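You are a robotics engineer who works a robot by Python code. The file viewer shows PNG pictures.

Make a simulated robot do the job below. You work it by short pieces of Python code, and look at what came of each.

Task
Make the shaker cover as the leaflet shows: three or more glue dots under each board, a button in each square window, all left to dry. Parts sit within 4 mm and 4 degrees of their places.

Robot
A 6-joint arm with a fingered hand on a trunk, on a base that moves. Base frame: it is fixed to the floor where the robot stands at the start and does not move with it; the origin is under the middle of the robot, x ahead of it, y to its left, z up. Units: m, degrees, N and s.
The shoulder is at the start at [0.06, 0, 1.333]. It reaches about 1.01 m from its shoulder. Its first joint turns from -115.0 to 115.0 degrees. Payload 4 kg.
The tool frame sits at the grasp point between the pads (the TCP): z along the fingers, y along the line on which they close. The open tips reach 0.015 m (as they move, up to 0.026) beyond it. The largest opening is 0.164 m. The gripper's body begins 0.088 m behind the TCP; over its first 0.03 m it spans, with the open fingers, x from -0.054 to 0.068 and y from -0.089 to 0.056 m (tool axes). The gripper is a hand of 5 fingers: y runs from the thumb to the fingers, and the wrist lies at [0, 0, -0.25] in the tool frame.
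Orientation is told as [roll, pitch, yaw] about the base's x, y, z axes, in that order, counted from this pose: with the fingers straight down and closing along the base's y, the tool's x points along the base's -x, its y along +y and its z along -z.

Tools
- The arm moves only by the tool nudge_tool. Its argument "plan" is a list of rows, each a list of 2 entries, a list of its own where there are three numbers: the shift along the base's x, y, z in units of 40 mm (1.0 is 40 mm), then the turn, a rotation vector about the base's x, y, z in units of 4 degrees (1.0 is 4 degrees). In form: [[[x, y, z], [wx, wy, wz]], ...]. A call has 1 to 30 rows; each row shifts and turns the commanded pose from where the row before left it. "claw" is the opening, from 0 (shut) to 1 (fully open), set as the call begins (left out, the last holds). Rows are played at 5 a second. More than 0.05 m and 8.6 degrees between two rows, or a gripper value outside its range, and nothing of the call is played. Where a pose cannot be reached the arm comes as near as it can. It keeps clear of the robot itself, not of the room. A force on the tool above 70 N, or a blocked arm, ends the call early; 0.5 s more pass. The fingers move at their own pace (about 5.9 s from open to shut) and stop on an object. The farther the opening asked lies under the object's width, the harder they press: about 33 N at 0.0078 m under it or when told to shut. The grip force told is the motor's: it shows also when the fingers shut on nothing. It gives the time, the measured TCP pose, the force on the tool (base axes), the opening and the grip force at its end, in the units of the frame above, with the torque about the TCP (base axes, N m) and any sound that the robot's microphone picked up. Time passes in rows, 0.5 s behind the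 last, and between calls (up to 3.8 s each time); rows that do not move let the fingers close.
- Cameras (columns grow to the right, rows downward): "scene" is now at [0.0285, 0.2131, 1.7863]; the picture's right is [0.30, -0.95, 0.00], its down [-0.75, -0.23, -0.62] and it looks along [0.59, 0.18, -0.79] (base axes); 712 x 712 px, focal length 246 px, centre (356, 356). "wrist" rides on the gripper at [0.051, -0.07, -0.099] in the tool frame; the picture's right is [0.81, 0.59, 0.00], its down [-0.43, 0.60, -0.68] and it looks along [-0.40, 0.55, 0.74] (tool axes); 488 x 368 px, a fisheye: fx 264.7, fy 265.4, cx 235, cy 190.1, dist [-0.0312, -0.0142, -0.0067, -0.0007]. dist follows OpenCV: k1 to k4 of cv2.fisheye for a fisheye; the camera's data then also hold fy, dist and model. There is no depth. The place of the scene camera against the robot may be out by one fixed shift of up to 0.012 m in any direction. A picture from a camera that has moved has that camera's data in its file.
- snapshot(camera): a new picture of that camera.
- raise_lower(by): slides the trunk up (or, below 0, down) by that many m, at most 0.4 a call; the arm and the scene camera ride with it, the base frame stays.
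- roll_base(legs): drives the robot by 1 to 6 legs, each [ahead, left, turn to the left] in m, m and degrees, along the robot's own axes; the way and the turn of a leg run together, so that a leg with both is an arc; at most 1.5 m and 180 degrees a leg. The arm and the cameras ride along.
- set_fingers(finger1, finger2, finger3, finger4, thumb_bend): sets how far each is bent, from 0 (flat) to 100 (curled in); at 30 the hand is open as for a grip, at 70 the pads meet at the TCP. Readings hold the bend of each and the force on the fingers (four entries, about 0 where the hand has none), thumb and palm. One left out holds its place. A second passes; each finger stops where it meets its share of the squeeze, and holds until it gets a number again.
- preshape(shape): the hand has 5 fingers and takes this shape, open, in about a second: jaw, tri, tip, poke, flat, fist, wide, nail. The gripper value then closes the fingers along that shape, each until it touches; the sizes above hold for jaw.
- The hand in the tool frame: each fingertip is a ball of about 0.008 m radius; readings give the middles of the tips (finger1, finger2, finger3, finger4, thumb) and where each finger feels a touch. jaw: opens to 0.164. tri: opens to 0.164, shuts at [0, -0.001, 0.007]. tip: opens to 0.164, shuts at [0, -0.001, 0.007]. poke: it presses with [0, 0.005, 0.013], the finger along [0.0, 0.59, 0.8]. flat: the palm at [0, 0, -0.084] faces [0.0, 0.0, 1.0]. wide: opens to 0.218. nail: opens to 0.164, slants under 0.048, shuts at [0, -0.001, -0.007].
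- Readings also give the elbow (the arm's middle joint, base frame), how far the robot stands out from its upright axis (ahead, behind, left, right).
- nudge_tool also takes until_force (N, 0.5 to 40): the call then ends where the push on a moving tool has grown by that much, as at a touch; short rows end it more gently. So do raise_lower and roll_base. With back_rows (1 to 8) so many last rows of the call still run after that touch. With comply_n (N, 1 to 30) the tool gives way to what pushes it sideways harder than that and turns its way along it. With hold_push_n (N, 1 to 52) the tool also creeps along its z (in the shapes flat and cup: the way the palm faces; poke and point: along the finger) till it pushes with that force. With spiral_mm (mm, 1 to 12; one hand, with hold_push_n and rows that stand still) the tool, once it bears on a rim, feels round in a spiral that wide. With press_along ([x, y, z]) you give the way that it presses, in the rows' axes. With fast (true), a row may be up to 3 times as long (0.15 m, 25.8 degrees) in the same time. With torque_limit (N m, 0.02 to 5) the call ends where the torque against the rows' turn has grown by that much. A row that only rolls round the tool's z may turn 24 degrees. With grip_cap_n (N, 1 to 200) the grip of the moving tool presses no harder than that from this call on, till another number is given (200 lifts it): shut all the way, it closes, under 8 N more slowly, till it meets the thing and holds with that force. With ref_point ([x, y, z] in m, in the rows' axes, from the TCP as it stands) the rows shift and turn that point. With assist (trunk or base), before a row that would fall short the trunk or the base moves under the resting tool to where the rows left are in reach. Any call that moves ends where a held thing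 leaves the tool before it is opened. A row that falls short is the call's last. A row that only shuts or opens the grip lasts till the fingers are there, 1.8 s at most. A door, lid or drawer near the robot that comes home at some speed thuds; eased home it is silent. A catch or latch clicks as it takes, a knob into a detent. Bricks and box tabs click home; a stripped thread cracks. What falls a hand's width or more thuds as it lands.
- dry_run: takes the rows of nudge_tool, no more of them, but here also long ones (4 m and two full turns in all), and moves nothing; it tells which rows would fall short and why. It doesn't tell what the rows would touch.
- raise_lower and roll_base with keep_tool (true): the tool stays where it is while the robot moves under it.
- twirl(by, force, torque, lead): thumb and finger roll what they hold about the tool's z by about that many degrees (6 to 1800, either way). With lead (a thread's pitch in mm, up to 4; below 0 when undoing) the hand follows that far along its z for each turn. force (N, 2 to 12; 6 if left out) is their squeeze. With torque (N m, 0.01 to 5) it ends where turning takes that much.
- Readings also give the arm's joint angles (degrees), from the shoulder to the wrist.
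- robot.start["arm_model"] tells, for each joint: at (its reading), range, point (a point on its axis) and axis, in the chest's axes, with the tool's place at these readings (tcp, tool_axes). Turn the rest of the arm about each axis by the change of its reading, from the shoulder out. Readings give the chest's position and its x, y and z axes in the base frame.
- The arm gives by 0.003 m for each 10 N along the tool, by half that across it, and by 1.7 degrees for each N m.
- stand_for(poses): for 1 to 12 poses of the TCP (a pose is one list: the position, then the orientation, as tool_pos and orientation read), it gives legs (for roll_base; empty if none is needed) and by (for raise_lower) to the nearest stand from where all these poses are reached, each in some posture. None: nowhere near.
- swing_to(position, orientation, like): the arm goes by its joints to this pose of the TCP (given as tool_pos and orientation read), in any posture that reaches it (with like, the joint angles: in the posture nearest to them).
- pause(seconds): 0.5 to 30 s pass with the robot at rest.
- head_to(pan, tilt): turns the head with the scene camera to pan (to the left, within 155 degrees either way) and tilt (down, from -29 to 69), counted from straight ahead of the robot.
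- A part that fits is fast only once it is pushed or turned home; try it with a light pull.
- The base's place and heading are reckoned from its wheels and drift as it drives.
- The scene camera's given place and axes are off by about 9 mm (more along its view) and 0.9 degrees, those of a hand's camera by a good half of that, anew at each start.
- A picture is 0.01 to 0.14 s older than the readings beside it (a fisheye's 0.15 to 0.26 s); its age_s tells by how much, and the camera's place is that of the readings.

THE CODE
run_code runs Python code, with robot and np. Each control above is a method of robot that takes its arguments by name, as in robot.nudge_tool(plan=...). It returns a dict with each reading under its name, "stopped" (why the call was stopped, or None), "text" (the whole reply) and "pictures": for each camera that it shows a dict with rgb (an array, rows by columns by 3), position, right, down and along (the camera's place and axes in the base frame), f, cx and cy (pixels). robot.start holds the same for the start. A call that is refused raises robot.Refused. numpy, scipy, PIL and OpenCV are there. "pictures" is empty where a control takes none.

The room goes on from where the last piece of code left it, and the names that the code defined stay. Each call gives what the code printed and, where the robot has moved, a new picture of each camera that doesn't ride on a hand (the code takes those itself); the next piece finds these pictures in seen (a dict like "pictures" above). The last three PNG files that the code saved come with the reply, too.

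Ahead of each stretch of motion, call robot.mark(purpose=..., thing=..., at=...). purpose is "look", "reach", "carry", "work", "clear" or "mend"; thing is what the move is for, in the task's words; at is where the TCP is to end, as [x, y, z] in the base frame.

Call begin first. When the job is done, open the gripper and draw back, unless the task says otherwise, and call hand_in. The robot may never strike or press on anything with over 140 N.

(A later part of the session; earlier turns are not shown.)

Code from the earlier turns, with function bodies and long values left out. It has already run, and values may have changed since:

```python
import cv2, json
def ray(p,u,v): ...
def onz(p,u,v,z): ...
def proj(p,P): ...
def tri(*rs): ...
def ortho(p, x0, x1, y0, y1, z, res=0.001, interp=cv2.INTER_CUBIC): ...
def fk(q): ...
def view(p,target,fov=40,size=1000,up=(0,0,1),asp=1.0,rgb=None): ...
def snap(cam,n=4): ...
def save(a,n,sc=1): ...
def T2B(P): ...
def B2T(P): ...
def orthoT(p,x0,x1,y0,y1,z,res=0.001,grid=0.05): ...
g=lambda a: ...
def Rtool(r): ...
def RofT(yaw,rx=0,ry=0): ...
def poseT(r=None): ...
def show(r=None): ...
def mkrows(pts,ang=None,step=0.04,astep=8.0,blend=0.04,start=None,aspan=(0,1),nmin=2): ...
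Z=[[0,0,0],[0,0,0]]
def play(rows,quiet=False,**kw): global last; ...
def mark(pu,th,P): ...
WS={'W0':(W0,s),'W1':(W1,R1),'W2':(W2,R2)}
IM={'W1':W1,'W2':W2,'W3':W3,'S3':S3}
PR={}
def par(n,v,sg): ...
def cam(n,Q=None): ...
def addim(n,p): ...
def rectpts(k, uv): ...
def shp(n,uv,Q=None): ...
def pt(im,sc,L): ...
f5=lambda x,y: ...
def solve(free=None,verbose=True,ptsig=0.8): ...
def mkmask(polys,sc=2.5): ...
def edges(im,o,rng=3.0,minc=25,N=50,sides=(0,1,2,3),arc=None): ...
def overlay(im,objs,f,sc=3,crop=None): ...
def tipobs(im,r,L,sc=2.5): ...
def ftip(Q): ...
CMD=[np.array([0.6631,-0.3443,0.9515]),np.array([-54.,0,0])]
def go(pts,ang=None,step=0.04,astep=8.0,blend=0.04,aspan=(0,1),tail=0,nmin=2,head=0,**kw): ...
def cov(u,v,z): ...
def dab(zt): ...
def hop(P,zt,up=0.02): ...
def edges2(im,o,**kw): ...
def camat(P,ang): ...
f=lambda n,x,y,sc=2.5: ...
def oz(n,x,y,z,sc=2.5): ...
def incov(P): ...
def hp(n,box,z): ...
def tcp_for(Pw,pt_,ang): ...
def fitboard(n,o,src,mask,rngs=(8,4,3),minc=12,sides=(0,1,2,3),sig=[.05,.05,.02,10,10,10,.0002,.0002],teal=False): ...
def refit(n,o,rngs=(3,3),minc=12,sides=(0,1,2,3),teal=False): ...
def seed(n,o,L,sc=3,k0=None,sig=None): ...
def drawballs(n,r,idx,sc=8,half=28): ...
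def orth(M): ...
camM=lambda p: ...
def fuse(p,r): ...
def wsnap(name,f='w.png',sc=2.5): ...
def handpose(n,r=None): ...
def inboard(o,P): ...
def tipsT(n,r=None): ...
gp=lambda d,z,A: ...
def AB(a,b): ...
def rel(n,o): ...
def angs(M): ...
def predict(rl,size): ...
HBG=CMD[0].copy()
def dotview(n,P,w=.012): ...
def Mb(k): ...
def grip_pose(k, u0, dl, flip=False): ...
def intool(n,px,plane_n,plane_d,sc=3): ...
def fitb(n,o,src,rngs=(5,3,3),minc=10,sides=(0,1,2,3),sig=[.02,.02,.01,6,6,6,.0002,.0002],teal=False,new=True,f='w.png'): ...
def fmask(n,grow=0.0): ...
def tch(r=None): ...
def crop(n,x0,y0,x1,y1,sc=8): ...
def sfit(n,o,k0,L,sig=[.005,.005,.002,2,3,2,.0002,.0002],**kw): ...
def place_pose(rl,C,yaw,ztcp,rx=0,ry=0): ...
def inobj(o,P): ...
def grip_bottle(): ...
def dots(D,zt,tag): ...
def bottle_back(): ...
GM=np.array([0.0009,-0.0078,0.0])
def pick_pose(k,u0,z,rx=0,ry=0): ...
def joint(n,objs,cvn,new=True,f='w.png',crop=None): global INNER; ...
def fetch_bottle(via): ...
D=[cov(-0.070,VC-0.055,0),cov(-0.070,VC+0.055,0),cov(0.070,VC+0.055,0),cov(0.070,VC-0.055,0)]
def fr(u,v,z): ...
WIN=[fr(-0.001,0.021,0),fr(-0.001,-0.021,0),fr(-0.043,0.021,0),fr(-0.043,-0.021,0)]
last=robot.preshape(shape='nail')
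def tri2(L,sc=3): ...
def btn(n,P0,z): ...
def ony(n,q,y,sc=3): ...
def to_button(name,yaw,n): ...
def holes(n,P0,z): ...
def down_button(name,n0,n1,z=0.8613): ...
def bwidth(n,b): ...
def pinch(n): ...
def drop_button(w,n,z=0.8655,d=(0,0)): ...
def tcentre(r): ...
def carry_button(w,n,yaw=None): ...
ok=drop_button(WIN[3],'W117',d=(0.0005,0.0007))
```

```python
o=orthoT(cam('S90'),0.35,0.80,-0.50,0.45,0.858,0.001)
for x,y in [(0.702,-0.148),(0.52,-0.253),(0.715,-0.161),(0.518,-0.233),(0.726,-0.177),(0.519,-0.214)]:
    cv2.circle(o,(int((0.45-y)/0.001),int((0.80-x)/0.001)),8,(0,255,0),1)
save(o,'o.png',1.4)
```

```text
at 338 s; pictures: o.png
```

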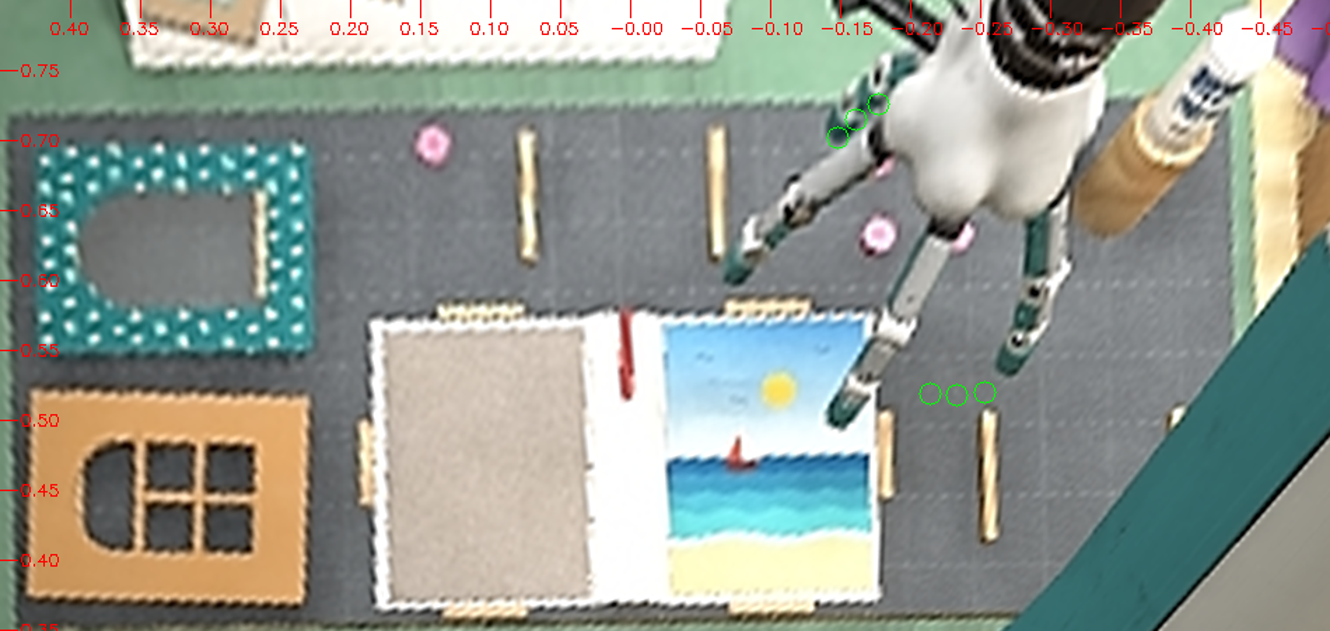

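```python
x=to_button('bA',-160,'W118')
print(holes('W118',PR['bA'],0.8643))
```

```text
t 340.6 P [ 0.6295 -0.23    0.8766] ang [-160.2   -0.1   -0.1] F [-0.2, 0.2, -0.2] M [0.03, -0.01, -0.02] open 0.0322 gf 0.1 ff [0.0, 0.1, 0.0, 0.0, 0.0, 0.0] bend [0.0, 68.0, 68.0, 0.0, 56.0] stop None
   ["joints allow a turn about the tool's z of: [120.0, -220.0]"]
[ 0.63199431 -0.22781563  0.00970947] [ 0.62907368 -0.22932576  0.86429285  0.01088   ] [[ 0.7237 -0.1578  0.8888]
 [ 0.65   -0.2447  0.8851]
 [ 0.6232 -0.253   0.8846]
 [ 0.511  -0.2348  0.888 ]
 [ 0.6217 -0.2083  0.8839]]
[ 0.63118347 -0.22868384  0.8643    ]
at 341 s; pictures: scene, w.png
```

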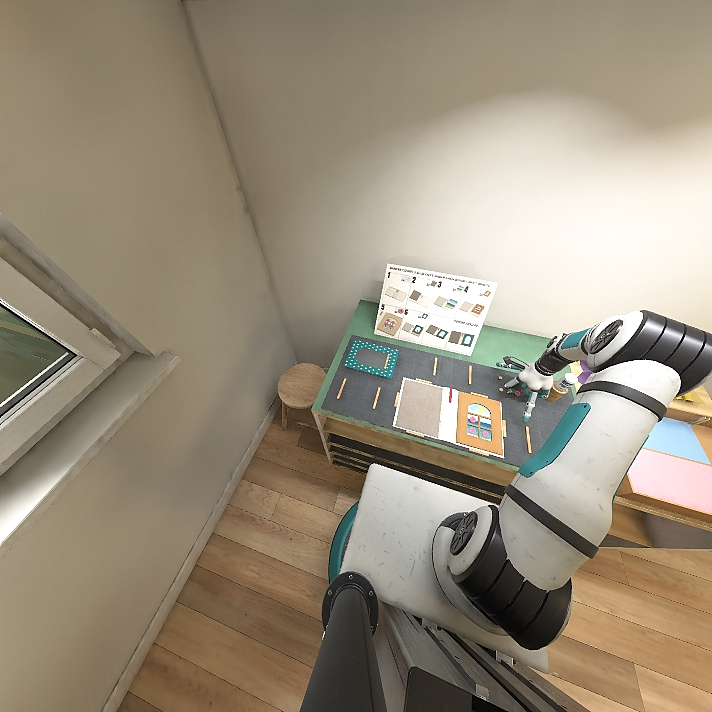

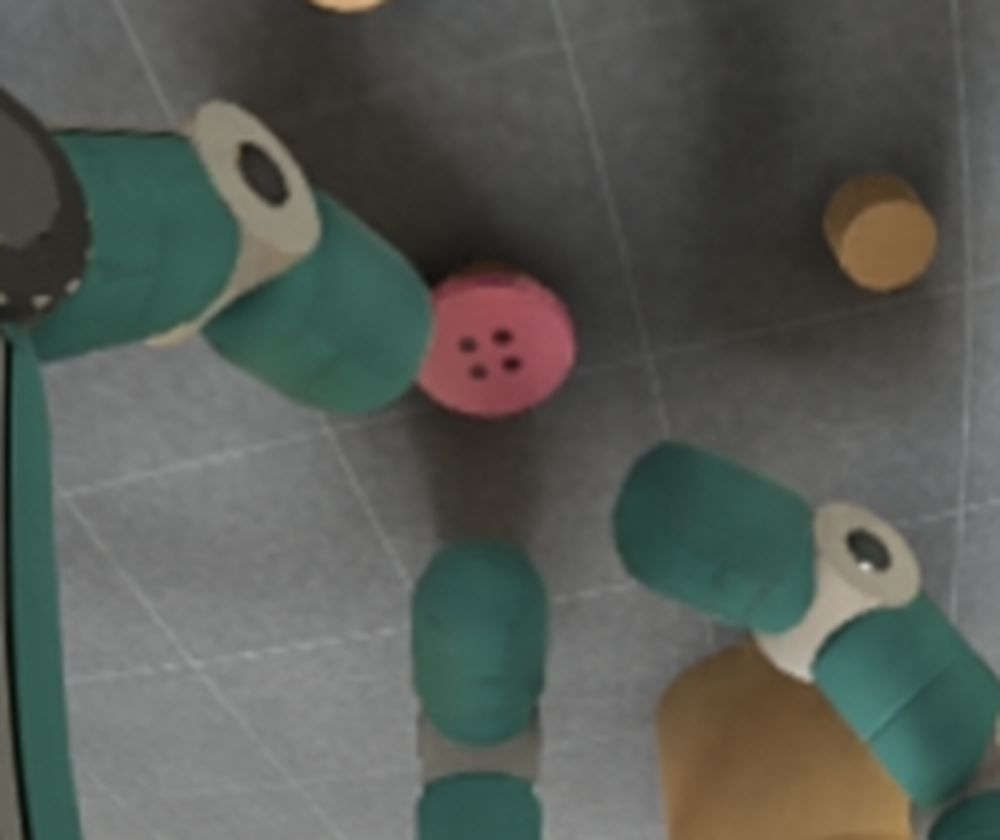

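```python
down_button('bA','W118','W119',z=0.8610)
b=holes('W119',PR['bA'],0.8643);Ph,M=handpose('W119');bt=M.T@(b-Ph)
if np.abs(bt[:2]).max()<0.003 and bt[2]<-0.0025 and max(last['finger forces'])<0.8:
    pinch('W120');print(tcentre(last))
```

```text
[ 0.6312 -0.2287  0.8643] [ 0.6302 -0.2287  0.861 ]
t 341.8 P [ 0.6302 -0.2293  0.8599] ang [-160.2   -0.1   -0.3] F [-0.6, -0.3, 0.9] M [-0.02, -0.01, 0.02] open 0.0322 gf 0.0 ff [0.0, 0.0, 0.0, 0.0, 0.1, 0.0] bend [0.0, 68.0, 68.0, 0.0, 56.0] stop None
   ["joints allow a turn about the tool's z of: [120.0, -220.0]"]
button in tool [ 0.0007  0.0001 -0.0044] [ 0.6304 -0.2295  0.8643]
t 343.5 P [ 0.6302 -0.2293  0.8604] ang [-160.2   -0.1   -0.3] F [0.2, -0.6, 1.7] M [-0.01, 0.03, -0.01] open 0.0159 gf 2.5 ff [0.0, 1.5, 2.1, 0.1, 2.7, 0.1] bend [13.0, 72.0, 72.0, 12.0, 60.0] stop None
   ['mean force: [-0.25, 0.06, 0.74]', 'touch: [-, [0.0053, 0.0091, -0.0022], [-0.0069, 0.009, -0.0032], -, [-0.0004, -0.01, -0.0024]]', "joints allow a turn about the tool's z of: [120.0, -220.0]"]
touch-tip [None, [-0.0046, -0.0039, 0.0051], [0.004, -0.0042, 0.0042], None, [-0.0003, 0.0058, 0.0042]]
tips [[0.1028, -0.0343, -0.002], [0.0099, 0.013, -0.0073], [-0.0109, 0.0132, -0.0074], [-0.1065, -0.0347, -0.0048], [-0.0001, -0.0158, -0.0066]]
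(array([-0.00072991,  0.00049898]), np.float64(0.01050416037573743))
at 344 s; pictures: scene, w.png
```

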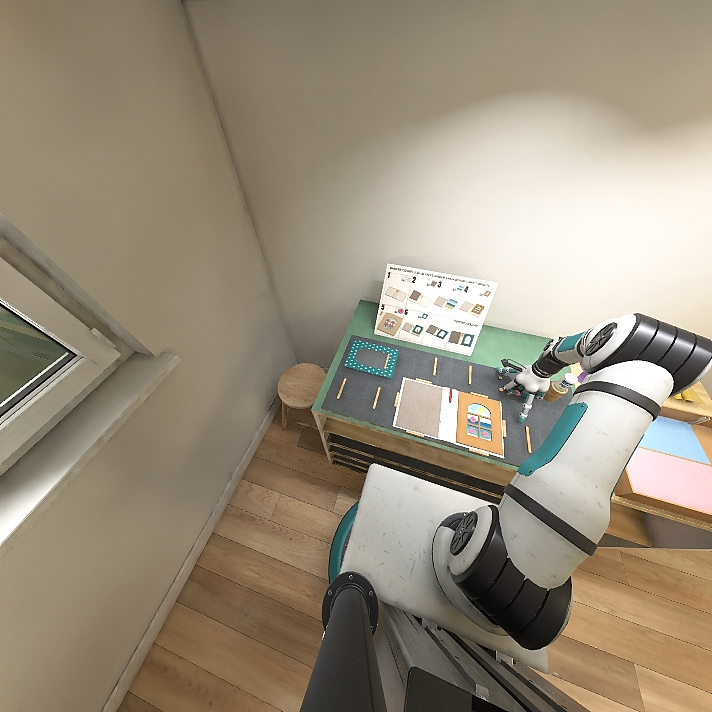

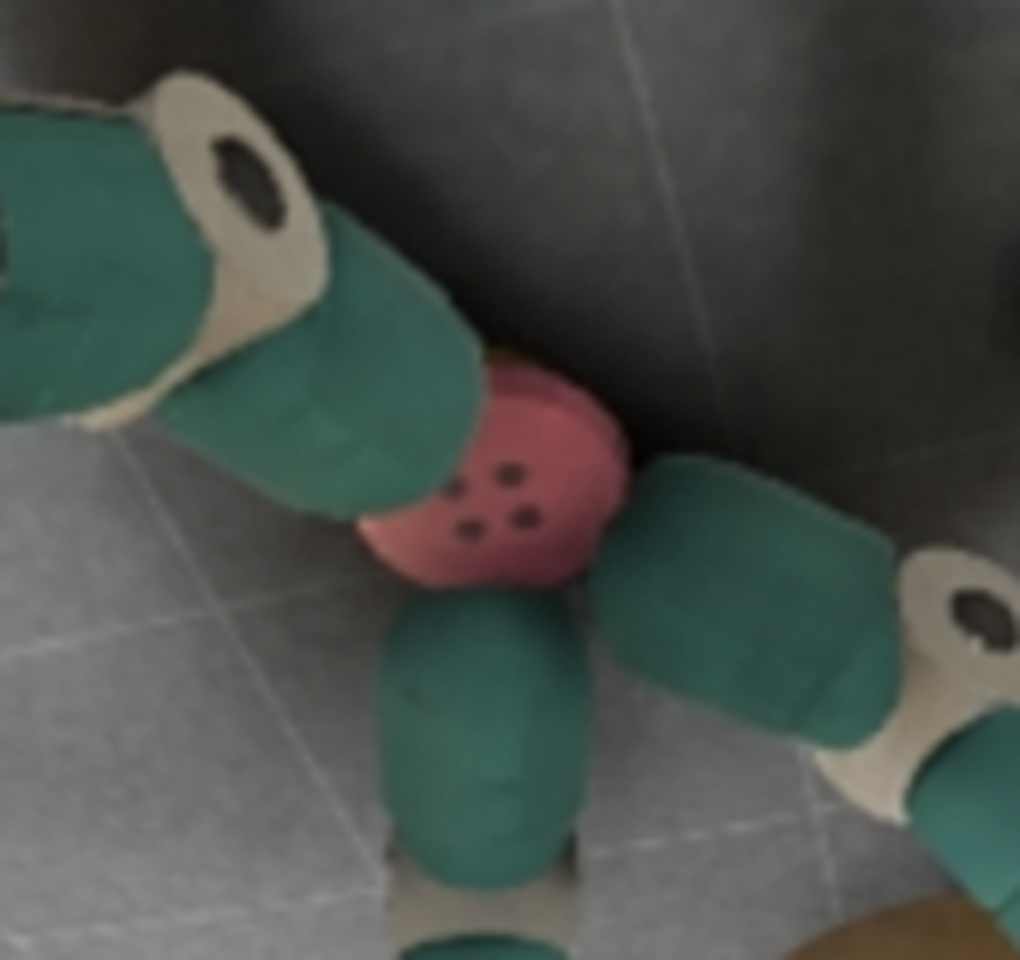

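```python
e=carry_button(WIN[1],'W121',yaw=-176)
f_=last['finger forces']
if np.abs(e).max()<0.003 and f_[4]>1 and not last['stopped']:
    ok=drop_button(WIN[1],'W122',d=-0.4*e);print(ok)
```

```text
t 346.3 P [ 0.4764 -0.1186  0.8736] ang [-176.     0.1    0. ] F [-0.2, 0.7, 0.6] M [-0.01, 0.03, 0.02] open 0.016 gf 2.4 ff [0.0, 1.2, 2.0, 0.1, 2.6, 0.0] bend [14.0, 72.0, 72.0, 13.0, 60.0] stop None
   ['touch: [-, [0.0057, 0.0091, -0.0019], [-0.0064, 0.0094, -0.0019], -, [0.0001, -0.0103, -0.0019]]', "joints allow a turn about the tool's z of: [100.0, -240.0]"]
touch-tip [None, [-0.0042, -0.0039, 0.0054], [0.0045, -0.0038, 0.0055], None, [0.0002, 0.0055, 0.0047]]
tips [[0.103, -0.0323, -0.0016], [0.0099, 0.013, -0.0073], [-0.0109, 0.0132, -0.0074], [-0.1037, -0.0346, -0.0036], [-0.0001, -0.0158, -0.0066]]
off [0.0004 0.0007 0.    ] err [0.     0.0004]
t 347.2 P [ 0.4766 -0.1201  0.8656] ang [-176.     0.1    0. ] F [1.0, 0.4, 0.3] M [0.02, 0.01, -0.03] open 0.0154 gf 1.6 ff [0.1, 1.6, 1.1, 0.0, 2.4, 0.1] bend [10.0, 72.0, 71.0, 10.0, 61.0] stop None
   ['touch: [-, [0.0056, 0.008, -0.002], [-0.0069, 0.0083, 0.0018], -, [0.0, -0.0102, -0.0014]]', "joints allow a turn about the tool's z of: [100.0, -240.0]"]
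t 348.5 P [ 0.4764 -0.1202  0.8658] ang [-176.     0.1    0. ] F [0.1, 0.1, 0.5] M [-0.02, 0.02, 0.02] open 0.0324 gf 0.1 ff [0.0, 0.0, 0.0, 0.0, 0.1, 0.1] bend [0.0, 67.0, 68.0, 0.0, 56.0] stop None
   ['mean force: [0.09, -0.19, -0.08]', "joints allow a turn about the tool's z of: [100.0, -240.0]"]
off centre [ 0.0011 -0.0011]
True
at 349 s; pictures: scene, w.png, d.png
```

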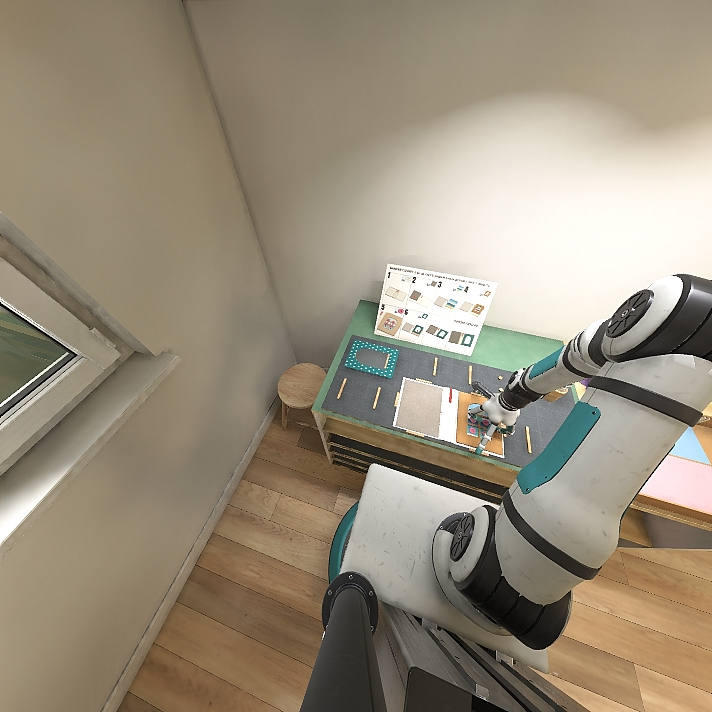

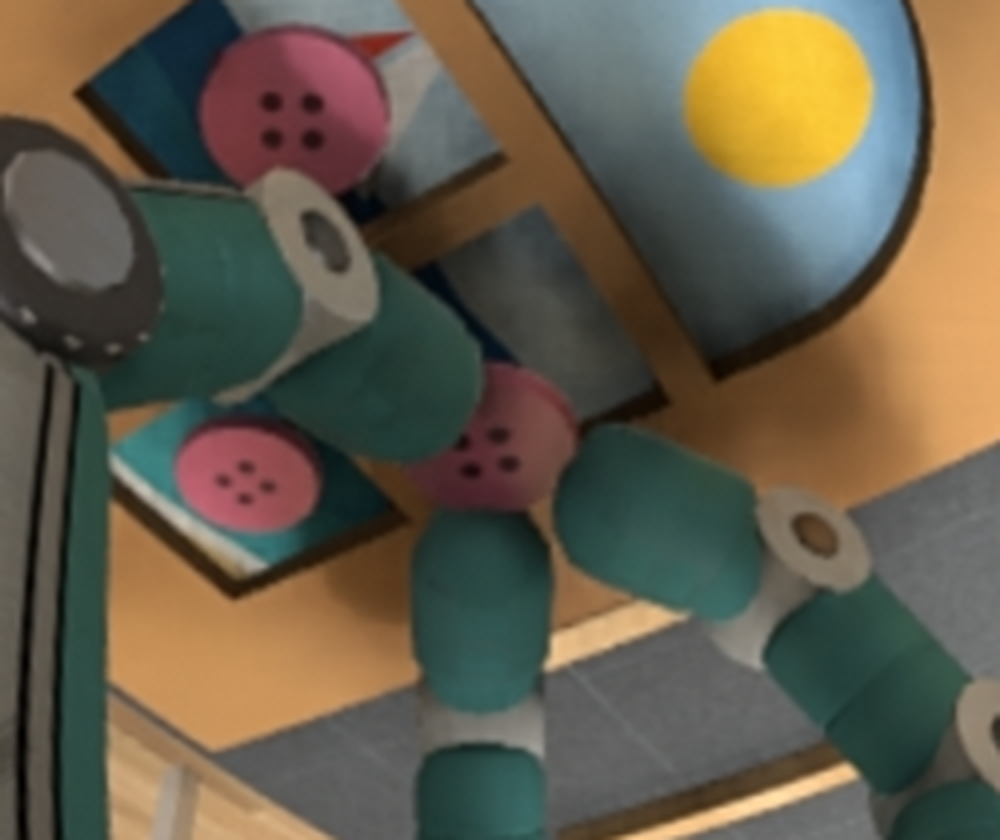

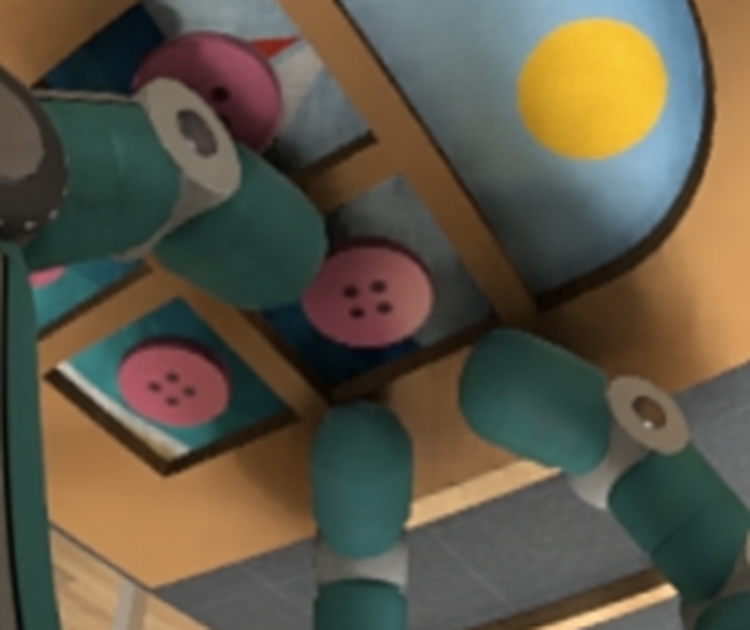

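```python
c=CMD[0].copy()
mark('clear','button',[0.505,-0.135,0.96])
r=go([[c[0],c[1],0.90],[0.505,-0.135,0.96]],ang=[-180,0,0],step=0.03,blend=0.02,aspan=(0.4,1))
mark('reach','glue bottle',HBG)
last=robot.preshape(shape='jaw');show()
p=wsnap('W123',f=None);addim('W123',p);save(p['rgb'],'w.png',2)
print(D)
```

```text
t 350.3 P [ 0.5048 -0.1364  0.9601] ang [-180.    0.    0.] F [0.1, -0.3, -0.9] M [0.0, 0.01, 0.01] open 0.0324 gf 0.0 ff [0.1, 0.0, 0.0, 0.0, 0.0, 0.0] bend [0.0, 67.0, 68.0, 0.0, 56.0] stop None
   ["joints allow a turn about the tool's z of: [100.0, -240.0]"]
t 351.2 P [ 0.5047 -0.1364  0.96  ] ang [-180.    0.    0.] F [0.1, 1.0, -0.6] M [0.0, 0.02, -0.01] open 0.1583 gf 0.1 ff [0.0, 0.0, 0.0, 0.1, 0.0, 0.1] bend [29.0, 31.0, 31.0, 30.0, 32.0] stop None
[array([ 0.40621962, -0.15608605,  0.        ]), array([ 0.40431905, -0.04610247,  0.        ]), array([ 0.54429816, -0.04368356,  0.        ]), array([ 0.54619873, -0.15366714,  0.        ])]
at 351 s; pictures: scene, w.png
```

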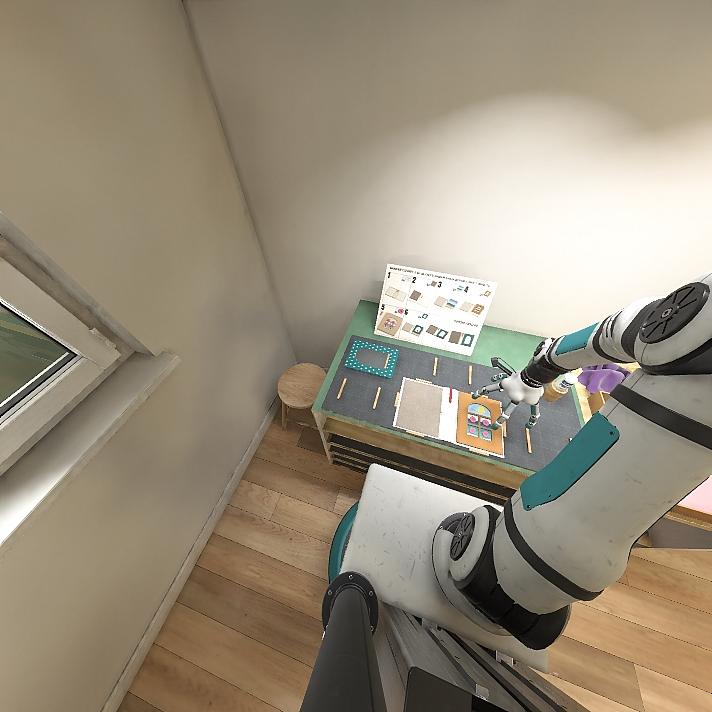

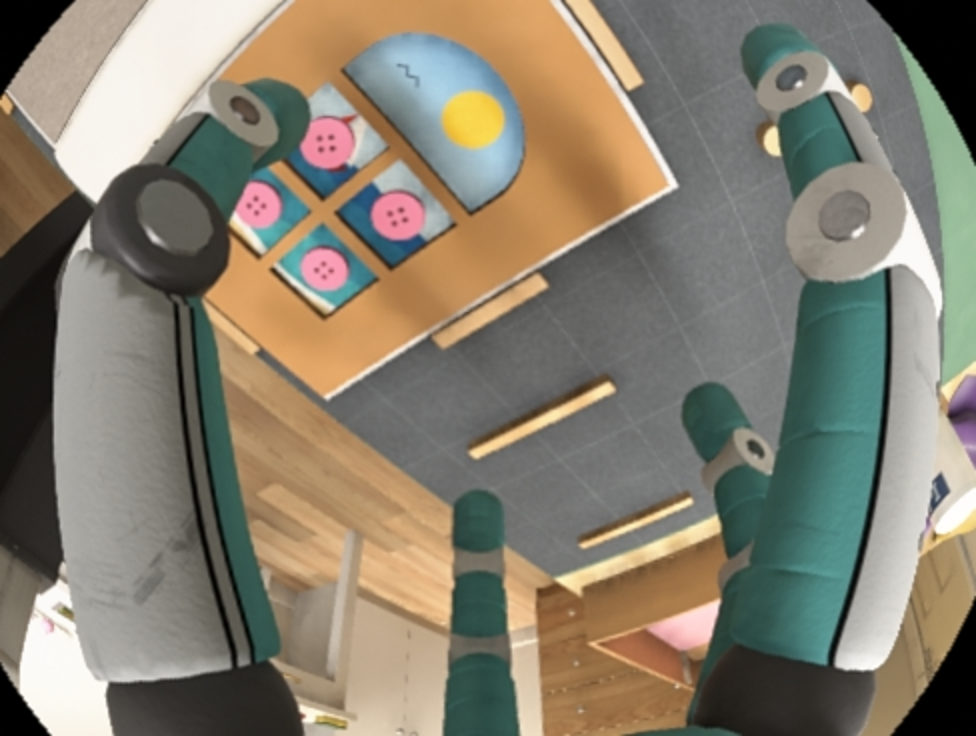

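```python
ok=fetch_bottle([[0.555,-0.20,1.02]]);print(ok);ZG=poseT()[0][2];print(ZG)
tch()
p=snap('wrist',1);save(p['rgb'],'w.png',1.5)
```

```text
t 354.9 P [ 0.6605 -0.3446  0.9522] ang [-180.    0.    0.] F [-0.8, 0.1, 0.2] M [0.01, 0.03, 0.0] open 0.0694 gf 0.0 ff [0.1, 0.0, 0.0, 0.0, 0.0, 0.1] bend [53.0, 53.0, 53.0, 54.0, 53.0] stop None
   ["joints allow a turn about the tool's z of: [110.0, -230.0]"]
t 357.9 P [ 0.6605 -0.3445  0.9522] ang [-180.    0.    0.] F [-0.1, -0.3, 1.4] M [0.0, 0.0, 0.0] open 0.0295 gf 4.9 ff [4.8, 6.1, 3.8, 5.2, 6.6, 0.0] bend [61.0, 61.0, 62.0, 62.0, 63.0] stop None
   ['mean force: [0.13, 0.13, 0.06]', 'touch: [[0.0189, -0.0059, 0.0073], [0.0112, 0.0158, 0.0084], [-0.01, 0.0145, 0.0073], [-0.0171, -0.0046, 0.0065], [-0.0004, -0.0191, 0.0074]]', "joints allow a turn about the tool's z of: [110.0, -230.0]"]
True
0.9521999999999999
touch-tip [[-0.0052, 0.0007, -0.0003], [-0.0022, -0.0045, 0.001], [0.0042, -0.005, -0.0002], [0.0057, 0.0028, -0.0009], [-0.0009, 0.005, 0.0008]]
tips [[0.0241, -0.0066, 0.0076], [0.0134, 0.0203, 0.0074], [-0.0142, 0.0195, 0.0075], [-0.0228, -0.0074, 0.0074], [0.0005, -0.0241, 0.0066]]
at 358 s; pictures: scene, b.png, w.png
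```

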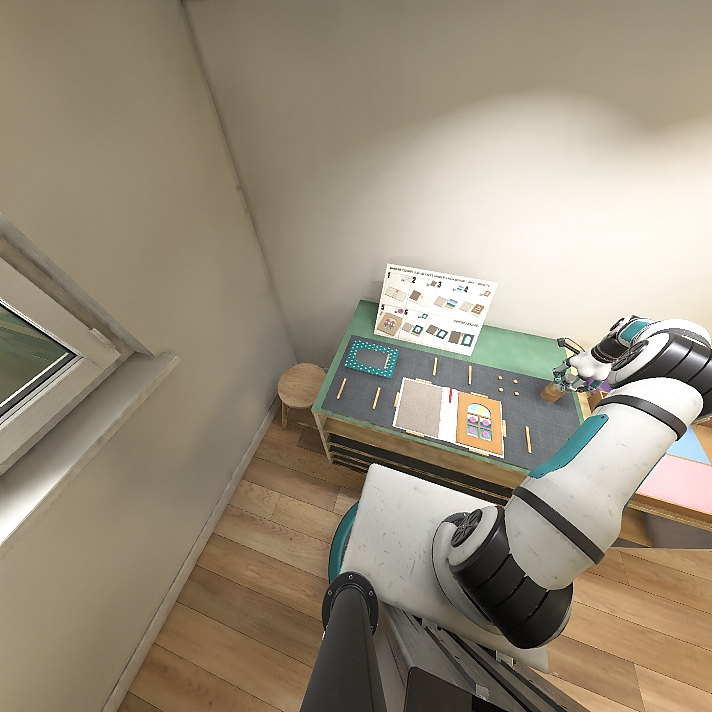

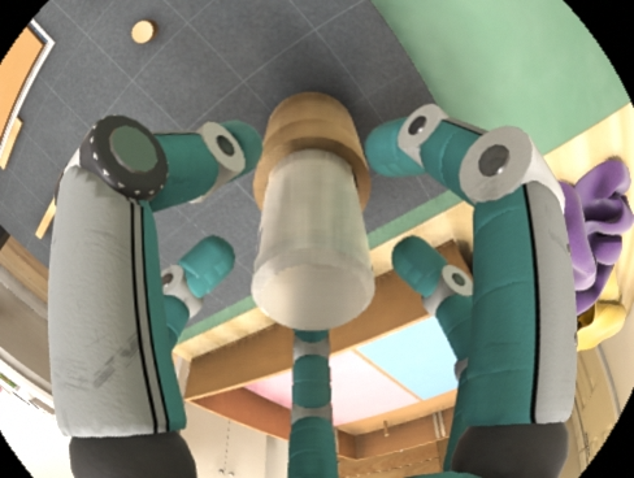

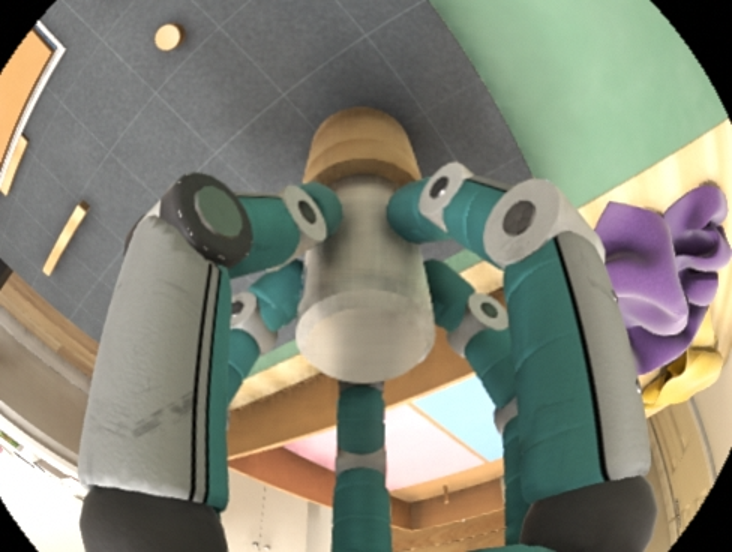

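```python
zt=0.9485;DOTS=[]
mark('carry','glue bottle',[*D[0][:2],zt+0.008])
r=go([[HBG[0],HBG[1],1.035],[0.52,-0.23,1.02],[*D[0][:2],zt+0.03],[*D[0][:2],zt+0.008]],step=0.035,blend=0.02)
if not r['stopped'] and min(r['finger forces'][:5])>1.5:
    ns=dots(D,zt,'t');print(ns)
    save(np.hstack(DOTS),'dots.png',6)
    save(IM[ns[-1]]['rgb'],'w.png',2)
```

```text
t 361.7 P [ 0.4067 -0.1556  0.9558] ang [-180.    0.    0.] F [0.3, -0.4, -0.2] M [-0.01, -0.01, 0.04] open 0.0297 gf 5.9 ff [6.4, 6.9, 5.5, 6.5, 7.5, 0.1] bend [61.0, 62.0, 62.0, 62.0, 63.0] stop None
   ['touch: [[0.0194, -0.0063, 0.0071], [0.0106, 0.0156, 0.0068], [-0.0105, 0.0149, 0.0075], [-0.0168, -0.0051, 0.0071], [0.0003, -0.0194, 0.0068]]', "joints allow a turn about the tool's z of: [100.0, -240.0]"]
dab [ 0.406 -0.156] 0.9486 363.5 [0.9, 0.2, 0.7] True
dab [ 0.404 -0.046] 0.9486 366.8 [-0.1, -0.3, -0.6] True
dab [ 0.544 -0.044] 0.9487 370.2 [-0.1, 0.4, 0.4] True
dab [ 0.546 -0.154] 0.9475 373.4 [-0.9, 0.3, 0.6] True
['Wt0', 'Wt1', 'Wt2', 'Wt3']
at 373 s; pictures: scene, dots.png, w.png
```

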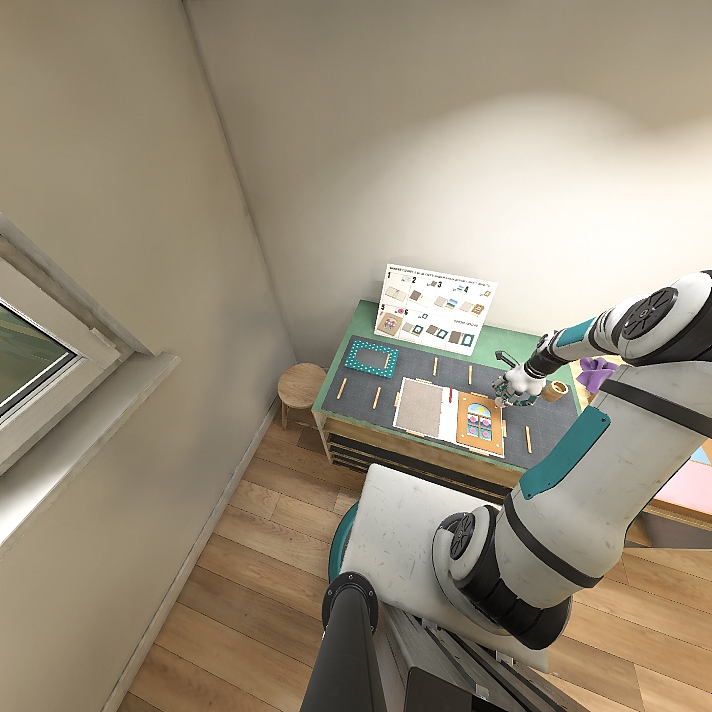

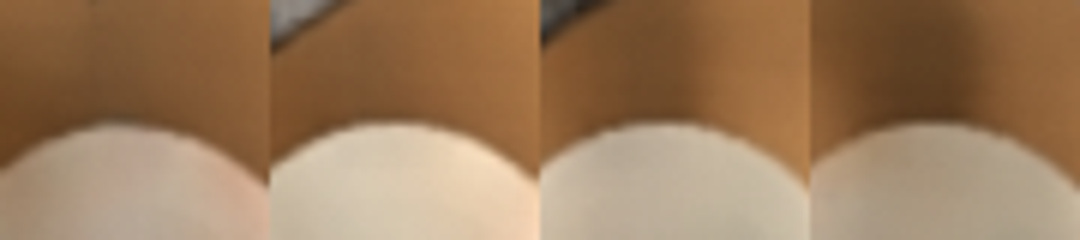

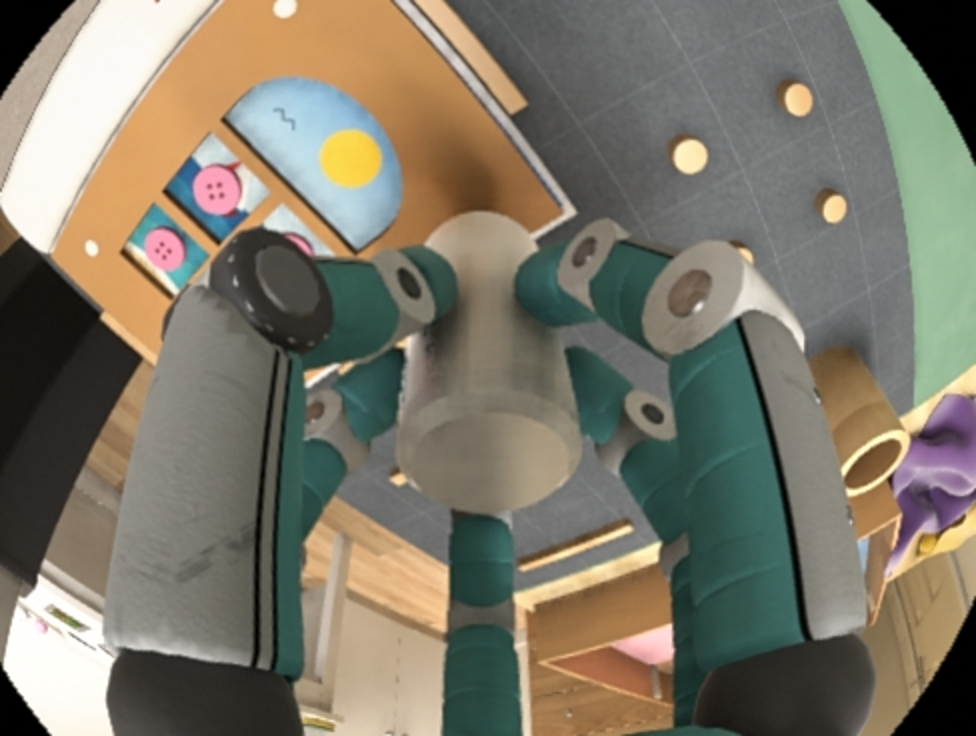

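```python
ok=bottle_back();print(ok)
p=snap('scene',3);addim('S123',p)
save(orthoT(cam('S123'),0.35,0.76,-0.22,0.46,0.861,0.0006),'o.png',1.2)
print(PR['teal'])
```

```text
t 378.7 P [ 0.66   -0.3439  0.9546] ang [-180.    0.    0.] F [-0.8, -0.5, -1.0] M [0.01, -0.01, 0.02] open 0.0307 gf 6.0 ff [8.1, 6.9, 5.0, 7.0, 6.7, 0.0] bend [62.0, 62.0, 62.0, 62.0, 62.0] stop None
   ['touch: [[0.0184, -0.0058, 0.0073], [0.0115, 0.0156, 0.0073], [-0.0096, 0.015, 0.0065], [-0.0183, -0.0047, 0.0078], [-0.0007, -0.0189, 0.0063]]', "joints allow a turn about the tool's z of: [110.0, -230.0]"]
True
[ 0.61692346  0.32674614  0.86144148 90.58914804 -0.00201943 -0.00050985  0.19713568  0.14581284]
at 379 s; pictures: scene, b.png, o.png
```

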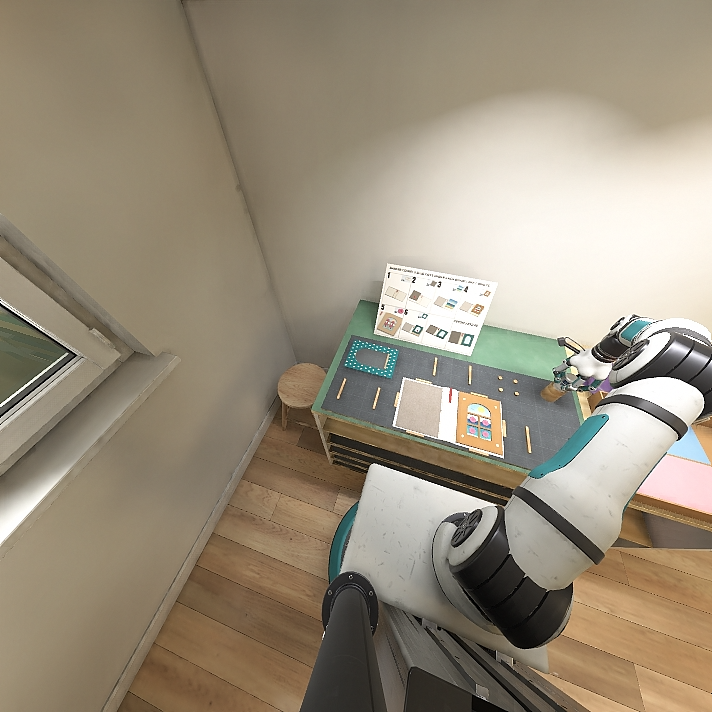

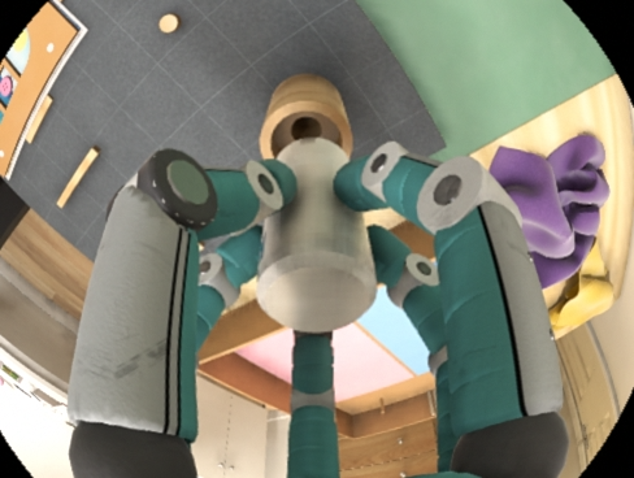

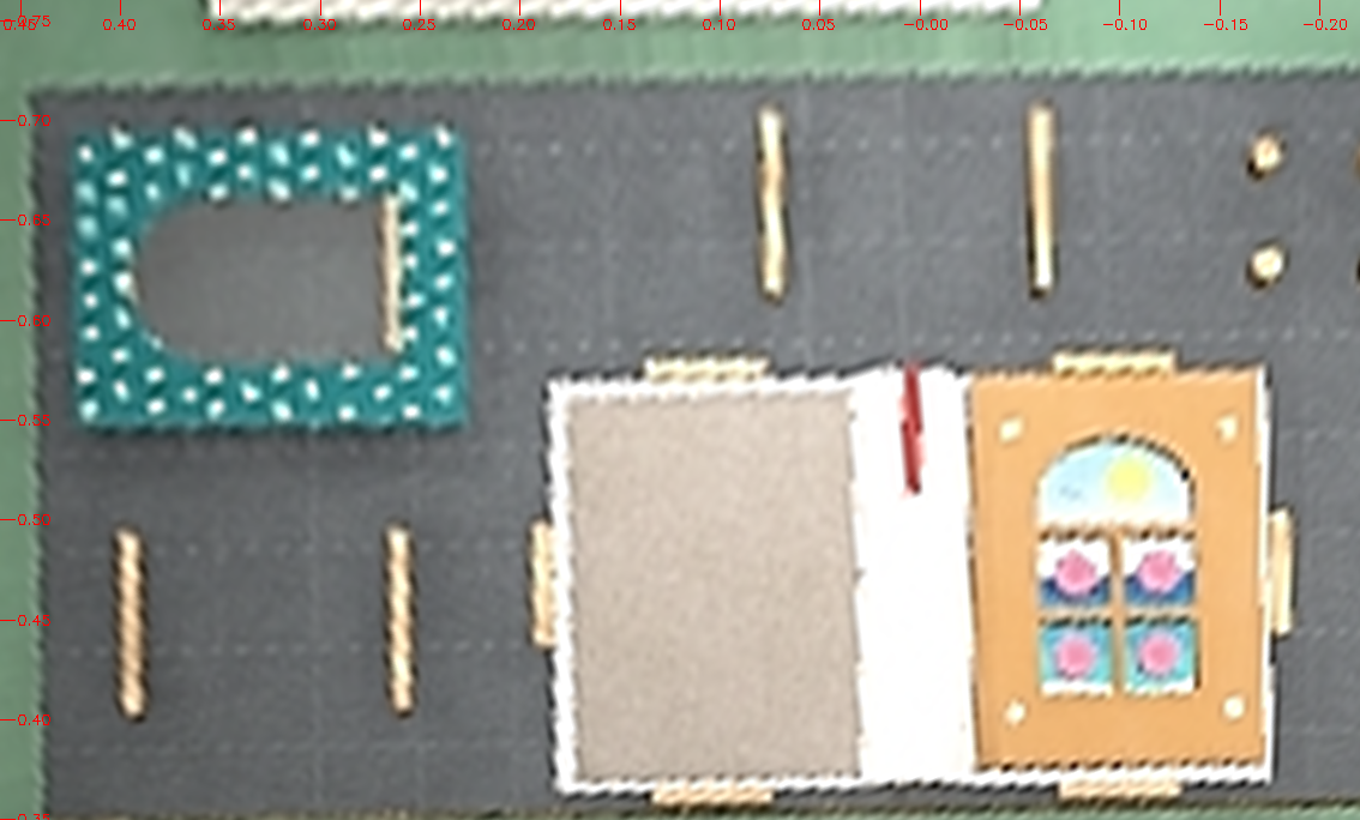

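```python
print(GM)
for n,o in [('W79','p2'),('W80','p3'),('W81','p4'),('W82','p5'),('W83','p6'),('W84','p7'),('W85','p8'),('W86','p9'),('W87','p10'),('W88','p11'),('W92','o1'),('W93','o2'),('W94','o3'),('W95','o4'),('W96','o5'),('W97','o6'),('W98','o7'),('W99','o8')]:
    r=WS[n][1];P,a=poseT(r);t=tipsT(n)
    print(n,r['clock'],P.round(4),np.round(a,1),'F',r['wrist_force'],'bend',r['bend'],'ff',r['finger forces'][:5],'tipz',t[[1,2,4],2].round(4),'inb',inboard(o,t).round(4)[[1,2,4]].tolist())
```

```text
[ 0.0009 -0.0078  0.    ]
W79 229.4 [0.671  0.0342 0.8888] [-89.2  -0.    0.3] F [0.4, -0.1, -0.1] bend [9.0, 27.0, 27.0, 4.0, 30.0] ff [0.0, 0.0, 0.1, 0.0, 0.1] tipz [0.8846 0.8835 0.8839] inb [[0.083, -0.0848, 0.0219], [-0.0278, -0.0844, 0.0208], [0.028, 0.0824, 0.0211]]
W80 230.7 [0.6719 0.0372 0.8662] [-89.2  -0.    0.3] F [1.0, -0.5, 0.4] bend [9.0, 27.0, 27.0, 4.0, 30.0] ff [0.0, 0.0, 0.0, 0.0, 0.1] tipz [0.8623 0.8611 0.8615] inb [[0.0843, -0.0849, -0.0036], [-0.0264, -0.0847, -0.0012], [0.0292, 0.0822, -0.002]]
W81 233.1 [0.6714 0.036  0.8618] [-89.1  -0.1   0.8] F [1.9, -0.1, 3.6] bend [9.0, 31.0, 31.0, 4.0, 32.0] ff [0.0, 0.0, 0.2, 0.0, 3.4] tipz [0.8556 0.8551 0.8609] inb [[0.0791, -0.0815, -0.0066], [-0.0237, -0.0826, -0.0071], [0.0294, 0.0803, -0.0015]]
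W82 234.2 [0.6749 0.0367 0.8623] [-89.2  -0.1   0.7] F [0.4, 0.6, 0.9] bend [9.0, 31.0, 31.0, 4.0, 31.0] ff [0.0, 0.1, 0.0, 0.1, 0.7] tipz [0.8562 0.8564 0.8607] inb [[0.0793, -0.0806, -0.0064], [-0.0238, -0.0799, -0.0063], [0.0295, 0.0816, -0.0019]]
W83 235.6 [0.6745 0.0366 0.8628] [-89.3  -0.1   0.7] F [-1.3, -0.8, 1.7] bend [9.0, 30.0, 31.0, 4.0, 32.0] ff [0.1, 0.3, 0.8, 0.1, 2.4] tipz [0.8562 0.8566 0.8603] inb [[0.0816, -0.0819, -0.0064], [-0.0235, -0.0799, -0.0061], [0.0293, 0.0791, -0.0024]]
W84 237.2 [0.6756 0.037  0.8676] [-89.3  -0.    0.5] F [0.6, -0.2, 0.2] bend [9.0, 30.0, 30.0, 4.0, 32.0] ff [0.0, 2.7, 2.1, 0.0, 4.7] tipz [0.8618 0.8624 0.8637] inb [[0.0809, -0.0801, -0.0052], [-0.0226, -0.0789, -0.0015], [0.0287, 0.0778, -0.0032]]
W85 238.2 [0.6749 0.0358 0.8628] [-89.2   0.6   1.6] F [0.3, -0.6, 0.7] bend [9.0, 31.0, 30.0, 4.0, 32.0] ff [0.1, 1.7, 1.5, 0.1, 3.3] tipz [0.8566 0.8554 0.8609] inb [[0.083, -0.0802, -0.0054], [-0.0253, -0.08, -0.006], [0.0293, 0.0777, -0.002]]
W86 239.1 [0.6717 0.0355 0.8791] [-89.2   0.3   1. ] F [0.1, 0.8, 0.2] bend [9.0, 31.0, 30.0, 4.0, 32.0] ff [0.1, 1.7, 1.6, 0.1, 3.3] tipz [0.8737 0.8732 0.8766] inb [[0.0824, -0.0803, -0.0049], [-0.0259, -0.0799, -0.005], [0.0289, 0.0777, -0.0016]]
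W87 241.5 [ 0.5022 -0.1074  0.8801] [-179.3    0.9    0.1] F [-0.4, 0.3, -1.3] bend [9.0, 31.0, 30.0, 4.0, 32.0] ff [0.0, 1.8, 1.5, 0.0, 3.3] tipz [0.8733 0.8734 0.8764] inb [[0.0824, -0.081, -0.0059], [-0.0259, -0.0805, -0.0054], [0.0293, 0.077, -0.0034]]
W88 242.5 [ 0.5038 -0.1072  0.8704] [-179.3    0.9    0.1] F [-0.9, -0.2, -0.4] bend [9.0, 31.0, 30.0, 4.0, 32.0] ff [0.1, 1.8, 2.3, 0.0, 3.2] tipz [0.8649 0.8651 0.8679] inb [[0.0818, -0.0801, -0.0054], [-0.0265, -0.0802, -0.0055], [0.0277, 0.0776, -0.0015]]
W92 283.4 [0.4479 0.3308 0.9033] [-91.5   0.1  -0.2] F [0.0, 0.9, 0.1] bend [9.0, 27.0, 27.0, 9.0, 28.0] ff [0.0, 0.0, 0.0, 0.0, 0.0] tipz [0.9    0.8998 0.8986] inb [[0.0578, -0.0843, 0.033], [-0.052, -0.0842, 0.033], [0.0038, 0.0812, 0.0321]]
W93 286.2 [0.4469 0.3263 0.8653] [-91.6  -0.   -0.2] F [0.1, 1.4, -0.1] bend [9.0, 30.0, 30.0, 9.0, 29.0] ff [0.0, 0.1, 0.7, 0.0, 0.0] tipz [0.861  0.8598 0.8618] inb [[0.0503, -0.0816, -0.0046], [-0.0549, -0.0807, -0.0057], [-0.0024, 0.0863, -0.0037]]
W94 287.3 [0.4476 0.3273 0.8682] [-91.5  -0.   -0.1] F [0.2, -0.1, 0.4] bend [9.0, 31.0, 31.0, 9.0, 30.0] ff [0.0, 0.0, 0.0, 0.1, 0.0] tipz [0.8613 0.8633 0.8645] inb [[0.0506, -0.0824, -0.0048], [-0.0525, -0.0829, -0.0029], [-0.0029, 0.0836, -0.0015]]
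W95 288.6 [0.4476 0.3272 0.8682] [-91.5  -0.   -0.1] F [-1.0, -0.6, 0.3] bend [9.0, 31.0, 31.0, 9.0, 31.0] ff [0.0, 0.0, 0.1, 0.0, 0.2] tipz [0.8613 0.8633 0.8633] inb [[0.0506, -0.0825, -0.0048], [-0.0525, -0.083, -0.003], [-0.0032, 0.0803, -0.0026]]
W96 290.1 [0.4475 0.3272 0.8682] [-91.5  -0.   -0.1] F [0.1, -1.1, 0.7] bend [9.0, 31.0, 31.0, 9.0, 32.0] ff [0.0, 1.3, 1.1, 0.0, 2.7] tipz [0.8632 0.8614 0.8634] inb [[0.0505, -0.0813, -0.003], [-0.0541, -0.0805, -0.0049], [-0.0025, 0.0766, -0.0025]]
W97 291.0 [0.4478 0.3282 0.8877] [-91.5   0.1  -0.2] F [-0.4, 0.0, -1.2] bend [9.0, 31.0, 31.0, 9.0, 32.0] ff [0.0, 2.8, 2.1, 0.0, 4.9] tipz [0.8825 0.8828 0.8834] inb [[0.0515, -0.0793, -0.0033], [-0.0538, -0.0797, -0.0036], [-0.0011, 0.0772, -0.0029]]
W98 294.5 [ 0.4709 -0.1051  0.8803] [-179.2    1.5   -0.1] F [0.5, -0.6, -0.5] bend [9.0, 31.0, 31.0, 9.0, 32.0] ff [0.1, 2.8, 2.1, 0.0, 4.9] tipz [0.8727 0.8729 0.8778] inb [[0.0512, -0.0796, -0.0034], [-0.0541, -0.0799, -0.0036], [-0.0013, 0.077, -0.0021]]
W99 295.5 [ 0.473  -0.1071  0.8697] [-179.2    1.4   -0.1] F [-0.5, 0.4, 0.0] bend [9.0, 31.0, 31.0, 9.0, 32.0] ff [0.0, 3.4, 2.4, 0.1, 4.8] tipz [0.8629 0.863  0.868 ] inb [[0.051, -0.0793, -0.0031], [-0.0543, -0.0803, -0.0038], [-0.0019, 0.0771, -0.0019]]
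at 379 s; pictures: none, as the robot has not moved
```

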